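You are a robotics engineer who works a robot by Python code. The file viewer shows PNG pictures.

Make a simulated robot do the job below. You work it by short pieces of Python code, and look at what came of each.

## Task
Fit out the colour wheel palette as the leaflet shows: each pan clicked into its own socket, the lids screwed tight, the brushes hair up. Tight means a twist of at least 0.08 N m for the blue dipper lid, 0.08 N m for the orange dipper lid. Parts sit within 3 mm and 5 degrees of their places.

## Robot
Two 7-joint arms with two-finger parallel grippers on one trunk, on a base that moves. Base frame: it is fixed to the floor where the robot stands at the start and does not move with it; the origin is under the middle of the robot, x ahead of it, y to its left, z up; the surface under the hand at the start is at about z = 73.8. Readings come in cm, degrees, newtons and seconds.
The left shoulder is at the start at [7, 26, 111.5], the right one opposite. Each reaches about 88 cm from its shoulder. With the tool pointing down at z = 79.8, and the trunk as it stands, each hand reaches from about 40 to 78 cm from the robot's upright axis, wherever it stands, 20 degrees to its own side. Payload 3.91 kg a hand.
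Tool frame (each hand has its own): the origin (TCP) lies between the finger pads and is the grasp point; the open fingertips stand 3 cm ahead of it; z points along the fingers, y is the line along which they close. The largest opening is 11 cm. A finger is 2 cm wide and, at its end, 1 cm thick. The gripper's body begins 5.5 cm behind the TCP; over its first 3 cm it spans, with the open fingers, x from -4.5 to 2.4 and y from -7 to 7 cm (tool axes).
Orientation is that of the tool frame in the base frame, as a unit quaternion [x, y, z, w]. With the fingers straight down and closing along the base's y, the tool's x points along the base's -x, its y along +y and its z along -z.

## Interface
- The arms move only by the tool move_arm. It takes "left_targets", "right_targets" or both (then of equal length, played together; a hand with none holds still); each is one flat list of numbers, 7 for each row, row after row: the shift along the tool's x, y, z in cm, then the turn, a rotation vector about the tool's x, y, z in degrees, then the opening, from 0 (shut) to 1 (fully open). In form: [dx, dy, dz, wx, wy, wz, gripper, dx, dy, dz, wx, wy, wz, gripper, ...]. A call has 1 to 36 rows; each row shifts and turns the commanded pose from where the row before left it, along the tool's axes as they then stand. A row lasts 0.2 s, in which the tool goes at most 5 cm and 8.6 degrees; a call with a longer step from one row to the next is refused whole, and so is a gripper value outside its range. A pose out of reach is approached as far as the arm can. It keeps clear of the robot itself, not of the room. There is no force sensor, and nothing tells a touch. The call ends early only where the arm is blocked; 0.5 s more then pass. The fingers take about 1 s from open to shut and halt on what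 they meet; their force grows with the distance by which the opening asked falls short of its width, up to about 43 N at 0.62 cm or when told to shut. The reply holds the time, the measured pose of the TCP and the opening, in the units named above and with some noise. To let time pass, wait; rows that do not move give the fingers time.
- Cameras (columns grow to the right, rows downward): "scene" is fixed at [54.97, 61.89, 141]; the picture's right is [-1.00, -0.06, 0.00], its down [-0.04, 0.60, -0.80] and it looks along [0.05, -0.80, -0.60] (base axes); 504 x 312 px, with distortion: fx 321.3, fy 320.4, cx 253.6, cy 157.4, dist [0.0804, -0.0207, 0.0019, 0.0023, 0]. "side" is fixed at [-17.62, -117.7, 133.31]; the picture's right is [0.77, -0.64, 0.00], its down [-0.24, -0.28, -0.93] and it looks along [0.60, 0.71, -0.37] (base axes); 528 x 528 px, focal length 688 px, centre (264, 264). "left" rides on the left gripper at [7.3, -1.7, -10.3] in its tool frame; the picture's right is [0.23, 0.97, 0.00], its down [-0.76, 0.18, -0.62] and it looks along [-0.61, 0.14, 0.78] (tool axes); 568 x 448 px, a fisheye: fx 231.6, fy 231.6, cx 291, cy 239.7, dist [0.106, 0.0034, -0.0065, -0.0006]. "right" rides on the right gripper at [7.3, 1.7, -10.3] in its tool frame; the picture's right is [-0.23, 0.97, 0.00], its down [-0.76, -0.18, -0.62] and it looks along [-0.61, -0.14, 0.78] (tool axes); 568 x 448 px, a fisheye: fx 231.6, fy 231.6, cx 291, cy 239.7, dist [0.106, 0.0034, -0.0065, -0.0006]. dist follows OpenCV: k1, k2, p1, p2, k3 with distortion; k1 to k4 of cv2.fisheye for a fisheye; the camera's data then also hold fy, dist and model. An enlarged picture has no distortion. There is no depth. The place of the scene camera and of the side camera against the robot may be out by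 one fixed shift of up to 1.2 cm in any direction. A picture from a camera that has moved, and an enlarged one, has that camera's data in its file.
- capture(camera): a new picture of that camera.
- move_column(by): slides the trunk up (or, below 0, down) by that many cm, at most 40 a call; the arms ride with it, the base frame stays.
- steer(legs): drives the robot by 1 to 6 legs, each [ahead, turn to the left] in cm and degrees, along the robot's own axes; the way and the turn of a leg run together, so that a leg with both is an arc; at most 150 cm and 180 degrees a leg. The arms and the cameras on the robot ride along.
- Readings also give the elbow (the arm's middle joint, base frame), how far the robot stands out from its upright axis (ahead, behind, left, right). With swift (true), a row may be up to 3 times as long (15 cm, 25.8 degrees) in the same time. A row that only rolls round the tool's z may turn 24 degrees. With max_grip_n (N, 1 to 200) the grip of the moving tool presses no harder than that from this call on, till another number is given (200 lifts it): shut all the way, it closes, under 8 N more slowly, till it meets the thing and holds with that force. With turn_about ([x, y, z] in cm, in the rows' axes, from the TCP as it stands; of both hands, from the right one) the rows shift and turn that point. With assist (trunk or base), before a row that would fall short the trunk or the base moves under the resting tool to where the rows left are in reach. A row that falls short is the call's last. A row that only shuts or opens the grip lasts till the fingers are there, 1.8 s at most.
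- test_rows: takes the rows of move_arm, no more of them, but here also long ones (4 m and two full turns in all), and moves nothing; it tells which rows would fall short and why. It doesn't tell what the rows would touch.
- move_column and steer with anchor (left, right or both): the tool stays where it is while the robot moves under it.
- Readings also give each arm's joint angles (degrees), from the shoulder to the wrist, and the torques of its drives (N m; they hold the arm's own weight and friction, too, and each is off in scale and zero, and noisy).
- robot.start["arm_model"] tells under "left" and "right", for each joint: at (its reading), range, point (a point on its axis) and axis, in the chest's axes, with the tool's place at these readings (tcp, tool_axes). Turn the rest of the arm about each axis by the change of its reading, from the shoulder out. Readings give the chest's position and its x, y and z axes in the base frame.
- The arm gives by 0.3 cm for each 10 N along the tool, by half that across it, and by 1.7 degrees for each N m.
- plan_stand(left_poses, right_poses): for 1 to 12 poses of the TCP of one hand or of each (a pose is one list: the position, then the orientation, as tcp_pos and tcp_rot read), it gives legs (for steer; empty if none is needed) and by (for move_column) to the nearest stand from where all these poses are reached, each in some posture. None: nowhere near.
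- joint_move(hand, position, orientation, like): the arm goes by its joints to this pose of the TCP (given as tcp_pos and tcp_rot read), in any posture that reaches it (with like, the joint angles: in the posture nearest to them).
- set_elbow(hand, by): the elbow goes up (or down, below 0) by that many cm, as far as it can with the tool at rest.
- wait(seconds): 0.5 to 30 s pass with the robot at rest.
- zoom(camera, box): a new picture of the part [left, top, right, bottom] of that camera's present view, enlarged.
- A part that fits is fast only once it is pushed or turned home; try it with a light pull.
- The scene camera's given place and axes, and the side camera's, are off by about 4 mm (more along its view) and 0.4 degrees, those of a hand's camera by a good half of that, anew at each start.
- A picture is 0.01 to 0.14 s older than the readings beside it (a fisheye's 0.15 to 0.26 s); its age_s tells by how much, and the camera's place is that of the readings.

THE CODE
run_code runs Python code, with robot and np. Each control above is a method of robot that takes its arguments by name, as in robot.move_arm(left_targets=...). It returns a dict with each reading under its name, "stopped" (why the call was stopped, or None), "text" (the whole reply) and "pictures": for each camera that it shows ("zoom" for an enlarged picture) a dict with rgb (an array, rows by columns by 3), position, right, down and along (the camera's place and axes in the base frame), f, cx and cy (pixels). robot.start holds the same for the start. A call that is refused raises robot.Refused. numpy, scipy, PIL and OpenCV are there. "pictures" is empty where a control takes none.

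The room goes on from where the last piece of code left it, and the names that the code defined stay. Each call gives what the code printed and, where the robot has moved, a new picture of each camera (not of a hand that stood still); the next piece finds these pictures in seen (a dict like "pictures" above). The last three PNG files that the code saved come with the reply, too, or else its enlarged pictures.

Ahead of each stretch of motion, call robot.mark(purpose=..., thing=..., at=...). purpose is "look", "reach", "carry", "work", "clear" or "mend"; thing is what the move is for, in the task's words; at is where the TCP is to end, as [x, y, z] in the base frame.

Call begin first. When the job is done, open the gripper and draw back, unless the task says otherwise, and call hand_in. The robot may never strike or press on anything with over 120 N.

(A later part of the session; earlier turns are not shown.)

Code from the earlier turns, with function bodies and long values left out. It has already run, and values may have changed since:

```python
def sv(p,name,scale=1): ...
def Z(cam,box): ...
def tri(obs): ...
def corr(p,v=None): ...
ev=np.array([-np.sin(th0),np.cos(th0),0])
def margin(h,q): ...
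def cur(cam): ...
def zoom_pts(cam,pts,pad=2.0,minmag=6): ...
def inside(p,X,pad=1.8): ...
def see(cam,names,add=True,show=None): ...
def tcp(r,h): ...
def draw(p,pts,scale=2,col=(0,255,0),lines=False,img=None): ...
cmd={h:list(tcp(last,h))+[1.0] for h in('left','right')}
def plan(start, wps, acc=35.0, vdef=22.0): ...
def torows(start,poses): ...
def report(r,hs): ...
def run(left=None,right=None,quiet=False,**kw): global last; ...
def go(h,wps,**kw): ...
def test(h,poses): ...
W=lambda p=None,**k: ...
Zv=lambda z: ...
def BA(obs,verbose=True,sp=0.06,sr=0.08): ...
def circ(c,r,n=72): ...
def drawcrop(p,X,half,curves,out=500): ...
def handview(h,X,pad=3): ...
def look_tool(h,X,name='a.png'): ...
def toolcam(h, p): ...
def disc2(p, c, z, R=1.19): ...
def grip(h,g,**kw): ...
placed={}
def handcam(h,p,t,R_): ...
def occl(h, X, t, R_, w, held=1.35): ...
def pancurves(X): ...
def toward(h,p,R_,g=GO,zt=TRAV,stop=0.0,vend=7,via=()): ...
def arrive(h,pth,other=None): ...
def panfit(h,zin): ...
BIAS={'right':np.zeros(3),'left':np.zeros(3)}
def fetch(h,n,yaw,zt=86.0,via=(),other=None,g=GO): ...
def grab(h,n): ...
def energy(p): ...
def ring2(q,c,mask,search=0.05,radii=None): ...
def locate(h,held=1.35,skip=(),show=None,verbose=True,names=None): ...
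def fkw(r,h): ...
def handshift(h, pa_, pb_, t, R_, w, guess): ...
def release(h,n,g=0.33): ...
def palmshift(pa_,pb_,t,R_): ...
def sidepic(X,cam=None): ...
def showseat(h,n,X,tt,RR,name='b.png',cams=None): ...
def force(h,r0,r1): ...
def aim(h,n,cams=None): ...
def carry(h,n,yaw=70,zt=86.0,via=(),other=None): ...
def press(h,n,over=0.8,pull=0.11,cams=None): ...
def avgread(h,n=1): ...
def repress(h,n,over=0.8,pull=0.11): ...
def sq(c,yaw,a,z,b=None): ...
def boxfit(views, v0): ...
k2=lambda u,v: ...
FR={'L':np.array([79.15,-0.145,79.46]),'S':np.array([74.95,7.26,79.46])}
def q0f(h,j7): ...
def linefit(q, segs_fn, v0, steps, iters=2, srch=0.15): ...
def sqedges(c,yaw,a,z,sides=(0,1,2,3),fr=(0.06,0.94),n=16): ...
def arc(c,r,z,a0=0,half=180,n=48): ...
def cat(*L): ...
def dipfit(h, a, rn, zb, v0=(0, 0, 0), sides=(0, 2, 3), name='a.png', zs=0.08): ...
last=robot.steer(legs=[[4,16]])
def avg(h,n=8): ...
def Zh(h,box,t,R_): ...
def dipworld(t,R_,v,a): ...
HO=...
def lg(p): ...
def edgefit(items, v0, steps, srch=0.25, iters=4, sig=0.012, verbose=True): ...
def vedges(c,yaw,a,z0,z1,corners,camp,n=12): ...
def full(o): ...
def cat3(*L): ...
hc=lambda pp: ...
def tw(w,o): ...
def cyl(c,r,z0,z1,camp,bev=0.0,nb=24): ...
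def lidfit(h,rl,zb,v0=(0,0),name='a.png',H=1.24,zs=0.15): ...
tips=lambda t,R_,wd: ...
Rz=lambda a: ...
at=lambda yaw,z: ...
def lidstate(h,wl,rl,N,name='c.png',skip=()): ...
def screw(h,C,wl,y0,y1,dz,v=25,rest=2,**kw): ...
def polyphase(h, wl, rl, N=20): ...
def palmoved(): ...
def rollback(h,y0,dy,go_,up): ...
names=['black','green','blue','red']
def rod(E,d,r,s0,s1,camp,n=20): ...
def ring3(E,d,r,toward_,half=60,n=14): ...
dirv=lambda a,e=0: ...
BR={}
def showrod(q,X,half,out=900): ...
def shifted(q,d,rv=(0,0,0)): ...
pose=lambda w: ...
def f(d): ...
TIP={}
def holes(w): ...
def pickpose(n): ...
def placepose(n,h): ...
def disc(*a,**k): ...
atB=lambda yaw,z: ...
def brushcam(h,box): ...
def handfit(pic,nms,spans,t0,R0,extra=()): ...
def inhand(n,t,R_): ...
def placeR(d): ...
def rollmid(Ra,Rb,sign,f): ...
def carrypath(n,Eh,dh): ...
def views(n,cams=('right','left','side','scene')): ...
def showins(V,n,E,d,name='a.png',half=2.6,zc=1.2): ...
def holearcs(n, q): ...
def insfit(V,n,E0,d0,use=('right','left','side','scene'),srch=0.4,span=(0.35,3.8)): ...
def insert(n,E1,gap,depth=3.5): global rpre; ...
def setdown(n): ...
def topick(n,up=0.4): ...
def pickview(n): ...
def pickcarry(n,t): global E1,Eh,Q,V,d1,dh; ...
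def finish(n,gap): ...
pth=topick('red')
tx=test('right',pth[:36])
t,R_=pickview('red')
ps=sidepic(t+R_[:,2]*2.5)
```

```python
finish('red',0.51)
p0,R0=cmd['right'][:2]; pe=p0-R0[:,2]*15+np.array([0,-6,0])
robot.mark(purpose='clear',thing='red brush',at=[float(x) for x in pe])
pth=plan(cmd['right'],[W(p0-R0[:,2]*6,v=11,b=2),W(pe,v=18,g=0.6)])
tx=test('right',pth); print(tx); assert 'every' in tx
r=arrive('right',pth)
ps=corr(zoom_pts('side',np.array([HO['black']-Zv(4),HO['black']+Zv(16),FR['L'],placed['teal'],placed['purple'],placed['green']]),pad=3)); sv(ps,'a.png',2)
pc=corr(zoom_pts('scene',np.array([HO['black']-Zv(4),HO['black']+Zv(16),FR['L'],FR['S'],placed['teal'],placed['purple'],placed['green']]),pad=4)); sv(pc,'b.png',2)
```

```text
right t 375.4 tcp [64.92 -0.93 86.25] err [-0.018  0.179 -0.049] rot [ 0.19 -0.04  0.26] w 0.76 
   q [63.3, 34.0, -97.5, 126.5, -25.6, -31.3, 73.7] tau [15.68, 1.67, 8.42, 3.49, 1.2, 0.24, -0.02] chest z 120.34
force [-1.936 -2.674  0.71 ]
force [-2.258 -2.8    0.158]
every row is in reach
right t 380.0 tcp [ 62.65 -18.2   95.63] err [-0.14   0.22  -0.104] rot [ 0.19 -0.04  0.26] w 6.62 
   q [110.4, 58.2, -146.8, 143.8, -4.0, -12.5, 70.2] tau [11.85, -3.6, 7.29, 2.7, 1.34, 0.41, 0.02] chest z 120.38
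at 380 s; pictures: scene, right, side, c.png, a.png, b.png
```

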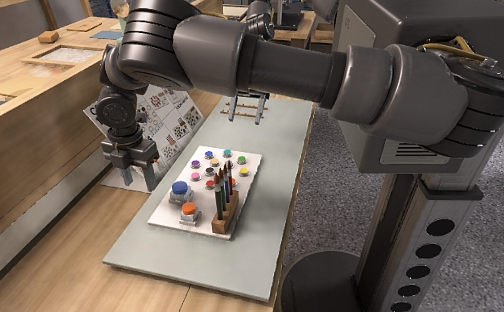

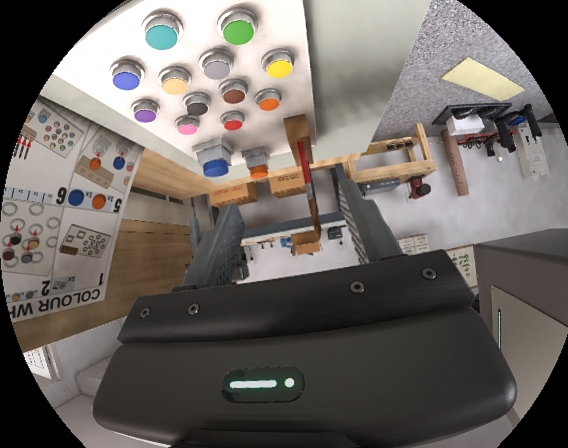

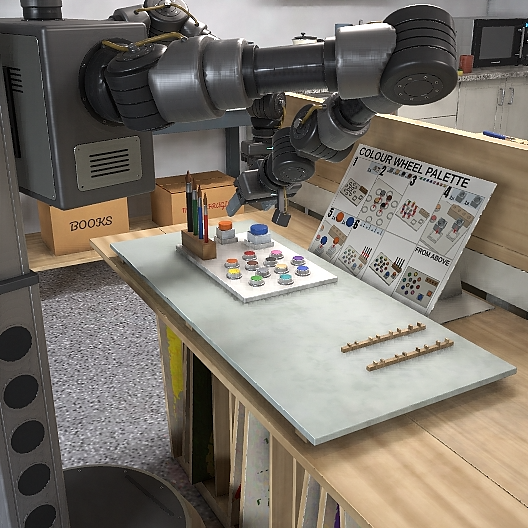

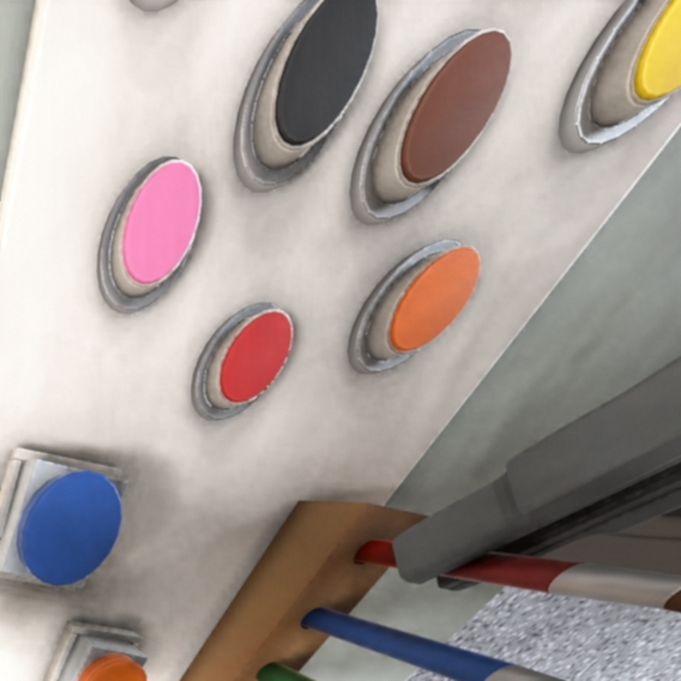

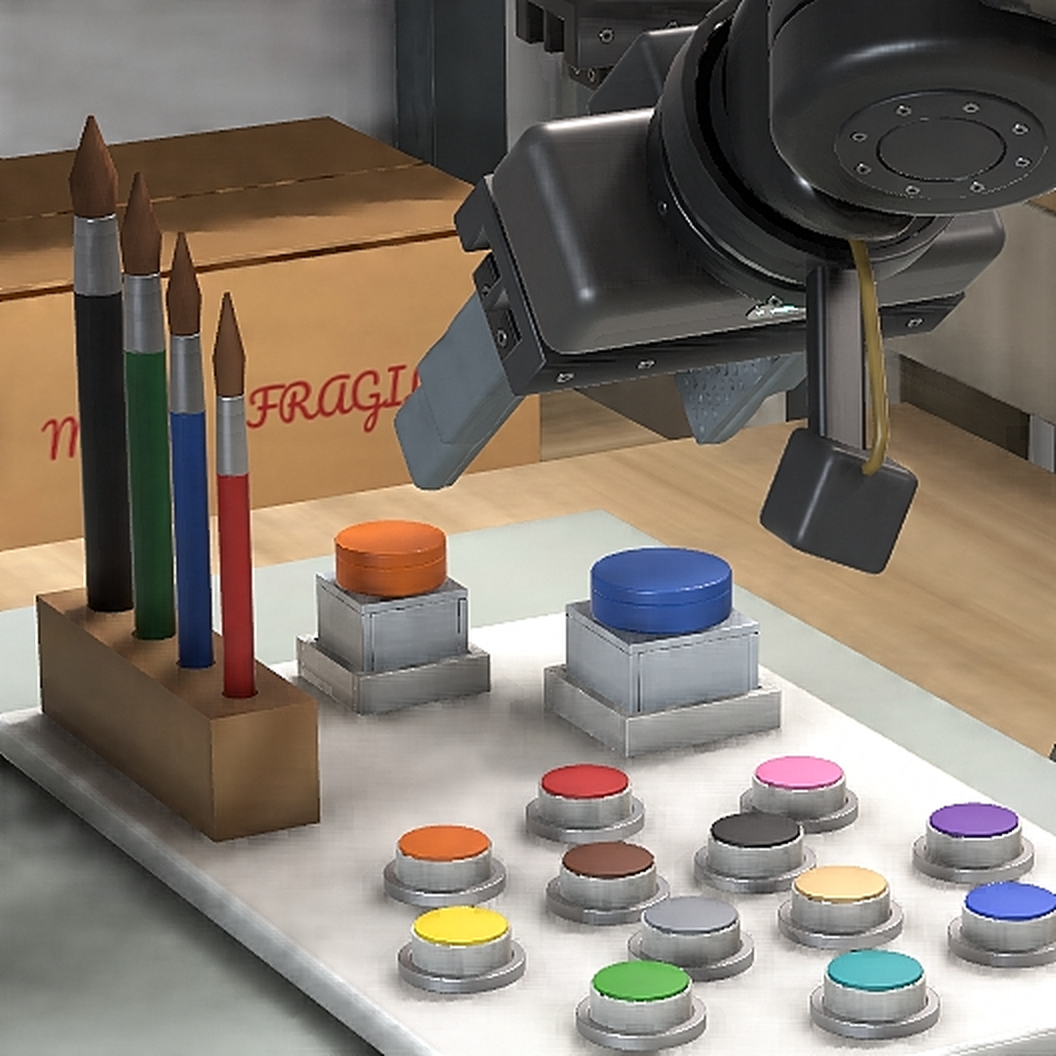

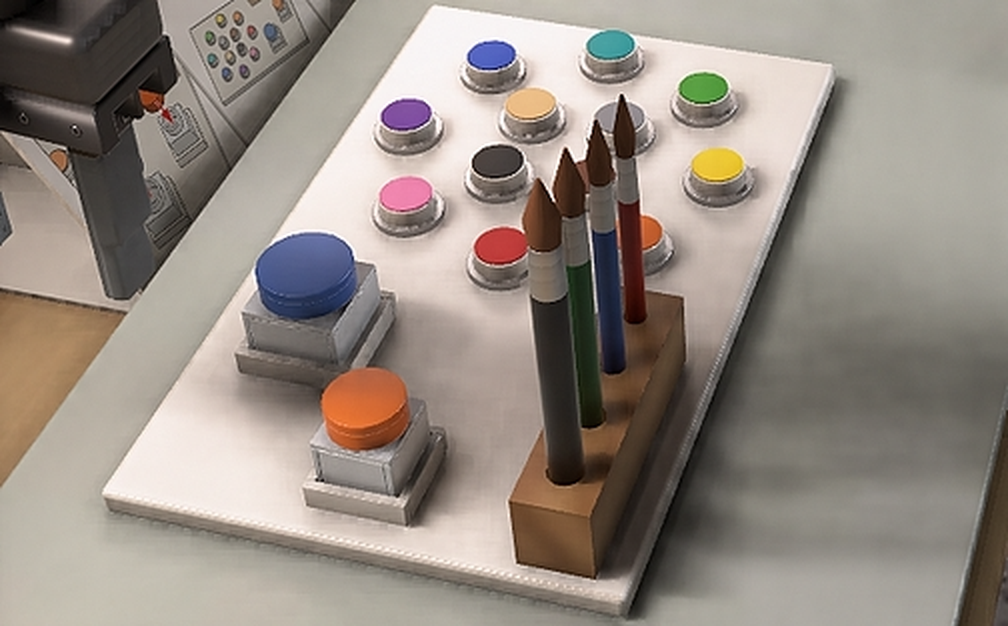

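```python
tS={'black':(91,115),'green':(138,171),'blue':(181,231),'red':(226,291)}; tC={'black':(541,178),'green':(567,147),'blue':(597,120),'red':(622,93)}
for n in names:
    X,e=tri([(ps,np.array(tS[n])/2),(pc,np.array(tC[n])/2)]); L=(BR[n][:3]-TIP[n])@ev+0.18
    print(n,'end z',round(X[2]-L,2),'lean',round(np.degrees(np.hypot(*(X-HO[n])[:2])/(X[2]-HO[n][2])),1),np.round(e,2))
for k,a in(('L',4.17),('S',3.39)):
    q=sidepic(FR[k]+Zv(1.5)); q2=corr(zoom_pts('scene',FR[k]+Zv(1.5),pad=3.5))
    w=edgefit([(q,lambda w:q,lambda w:cat3(sqedges(w,w[2],a,w[3]-0.25,(0,3)),vedges(w,w[2],a,79.9,81.0,(0,1,3),q['position'])),1),(q2,lambda w:q2,lambda w:cat3(sqedges(w,w[2],a,w[3],(2,3),n=10),vedges(w,w[2],a,79.9,81.0,(0,2),q2['position'])),0.6)],[*FR[k][:2],-12.5,81.42],np.array([.1,.1,2,.1]),srch=0.1,iters=3,sig=0.02)
    print(k,'offset',(w[:2]-FR[k][:2]).round(2),'yaw',round(w[2]+10.8,1),'top',round(w[3],2))
X=np.array([placed[n] for n in placed]); q=corr(zoom_pts('side',X,pad=2.2))
sv(drawcrop(q,X.mean(0),10,[circ(x,1.2) for x in X],1300),'a.png')
sv(Z('side',[390,255,450,315]),'b.png',1.5)
print(X[:,2].round(2)); print(palmoved())
```

```text
black end z 78.36 lean 0.6 [0. 0.]
green end z 78.39 lean 0.4 [0.02 0.02]
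blue end z 78.3 lean 0.6 [0.01 0.01]
red end z 78.32 lean 0.6 [0.04 0.04]
edgefit [ 79.147  -0.132 -12.672  81.446] [1.0, 1.0]
L offset [-0.    0.01] yaw -1.9 top 81.45
edgefit [ 74.958   7.271 -13.001  81.438] [1.0, 1.0]
S offset [0.01 0.01] yaw -2.2 top 81.44
[79.51 79.49 79.49 79.49 79.49 79.49 79.49 79.49 79.49 79.49 79.49 79.49]
[-0.  0.]
at 380 s; pictures: a.png, b.png
```

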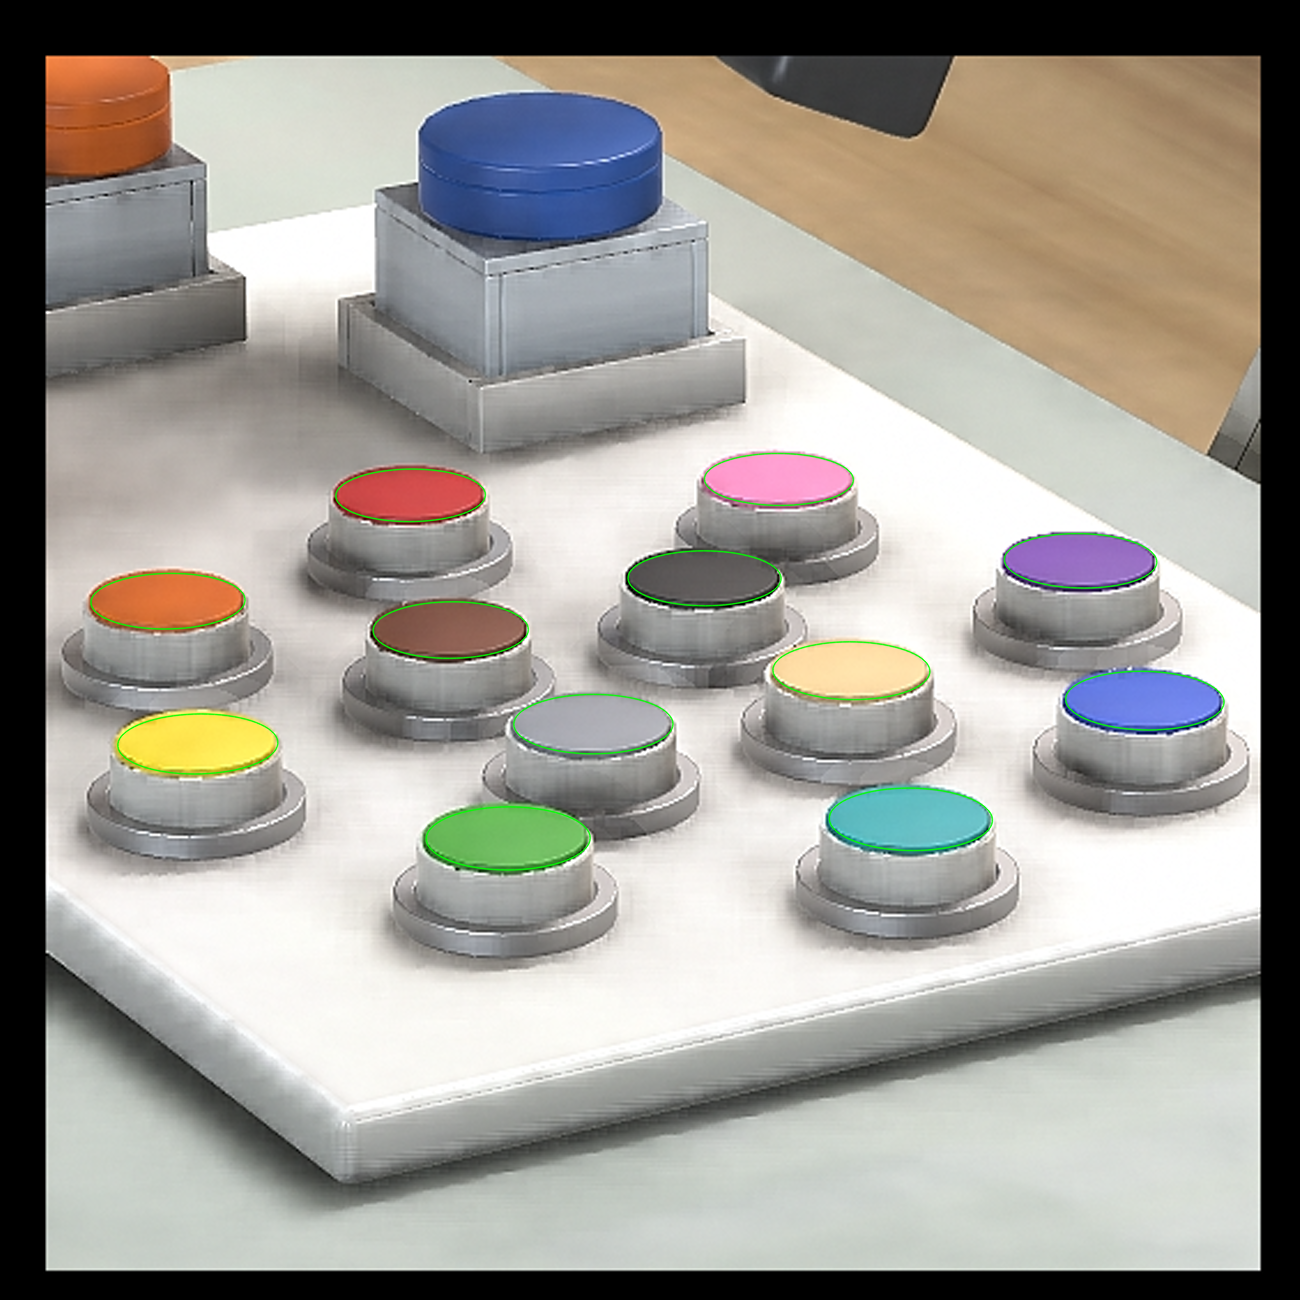

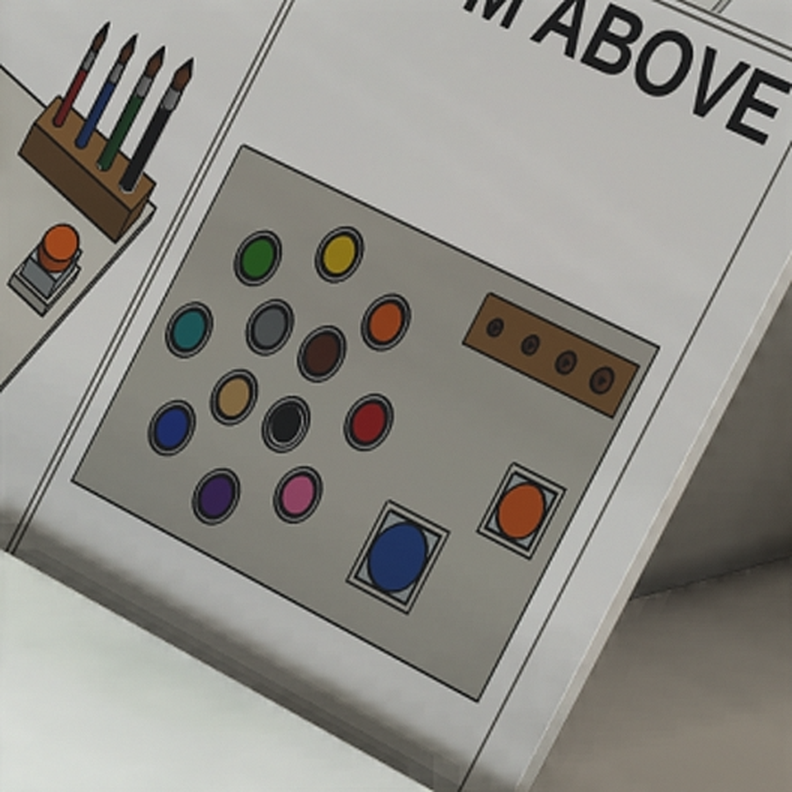

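```python
pe=np.array([83.0,18.0,98.0])
robot.mark(purpose='clear',thing='palette',at=[float(x) for x in pe])
pth=plan(cmd['left'],[W(pe,v=18,g=0.6)])
tx=test('left',pth); print(tx); assert 'every' in tx
r=run(left=pth+[pth[-1]]*2)
ps=corr(zoom_pts('side',np.array([HO['black']-Zv(4),HO['black']+Zv(16),FR['L'],placed['teal'],placed['purple'],placed['green']]),pad=4)); sv(ps,'a.png',1.8)
```

```text
every row is in reach
left t 382.1 tcp [82.95 17.91 97.63] err [-0.05 -0.09 -0.37] rot [-0.06 -0.48 -0.44] w 6.63 
   q [113.8, 14.8, -127.4, 90.3, -58.7, 22.4, -124.9] tau [33.14, 0.94, 7.93, -2.57, 0.0, -0.03, -0.07] chest z 120.38
at 382 s; pictures: scene, left, side, a.png
```

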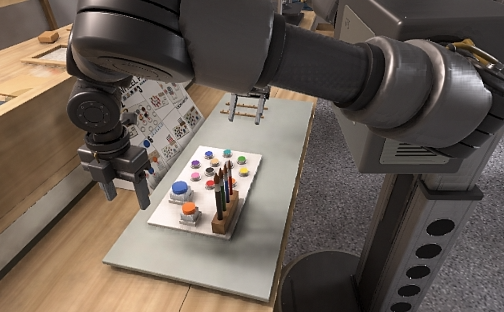

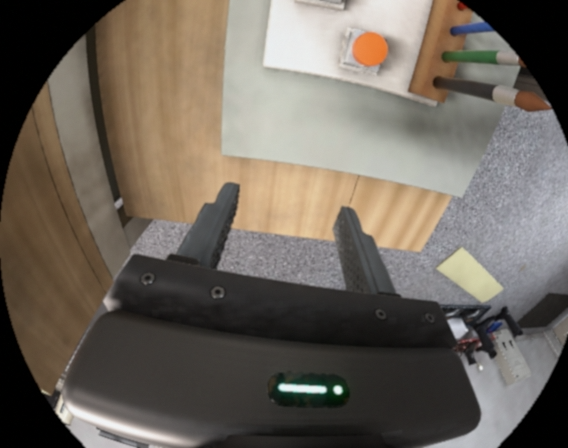

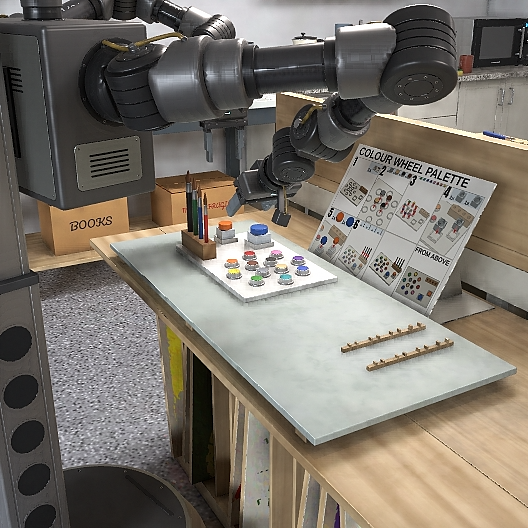

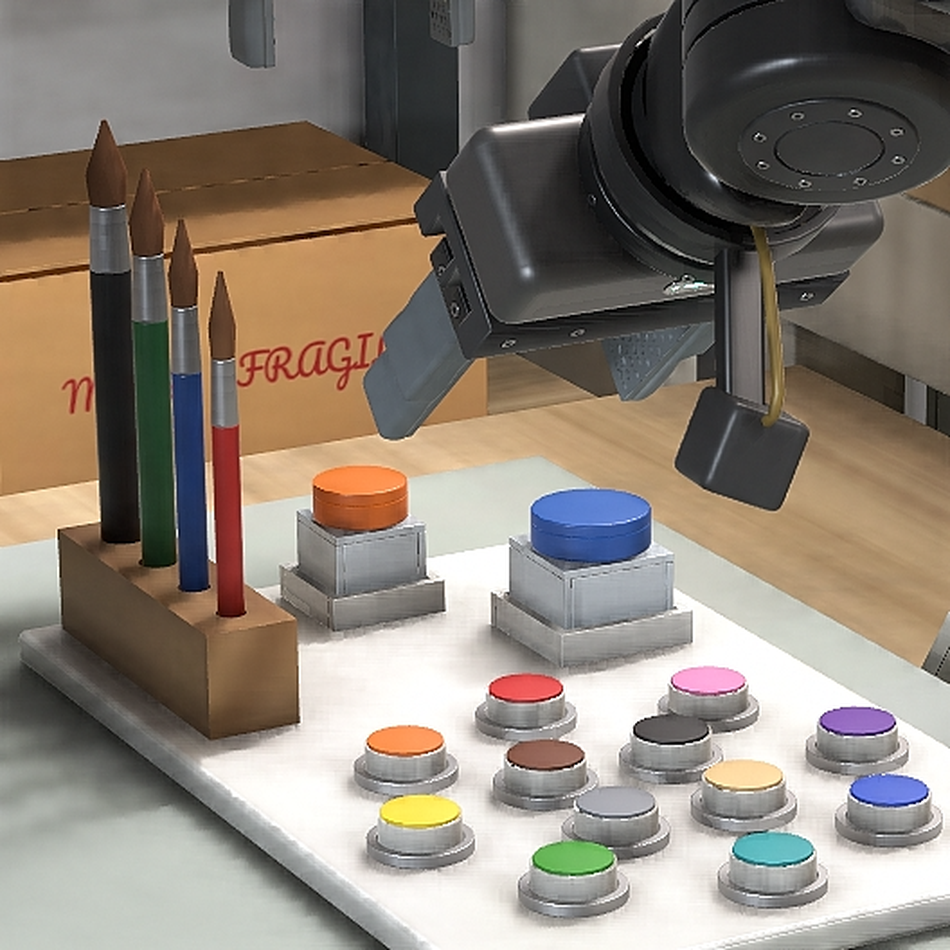

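Request:
hand_in()

```text
Handed in.
```

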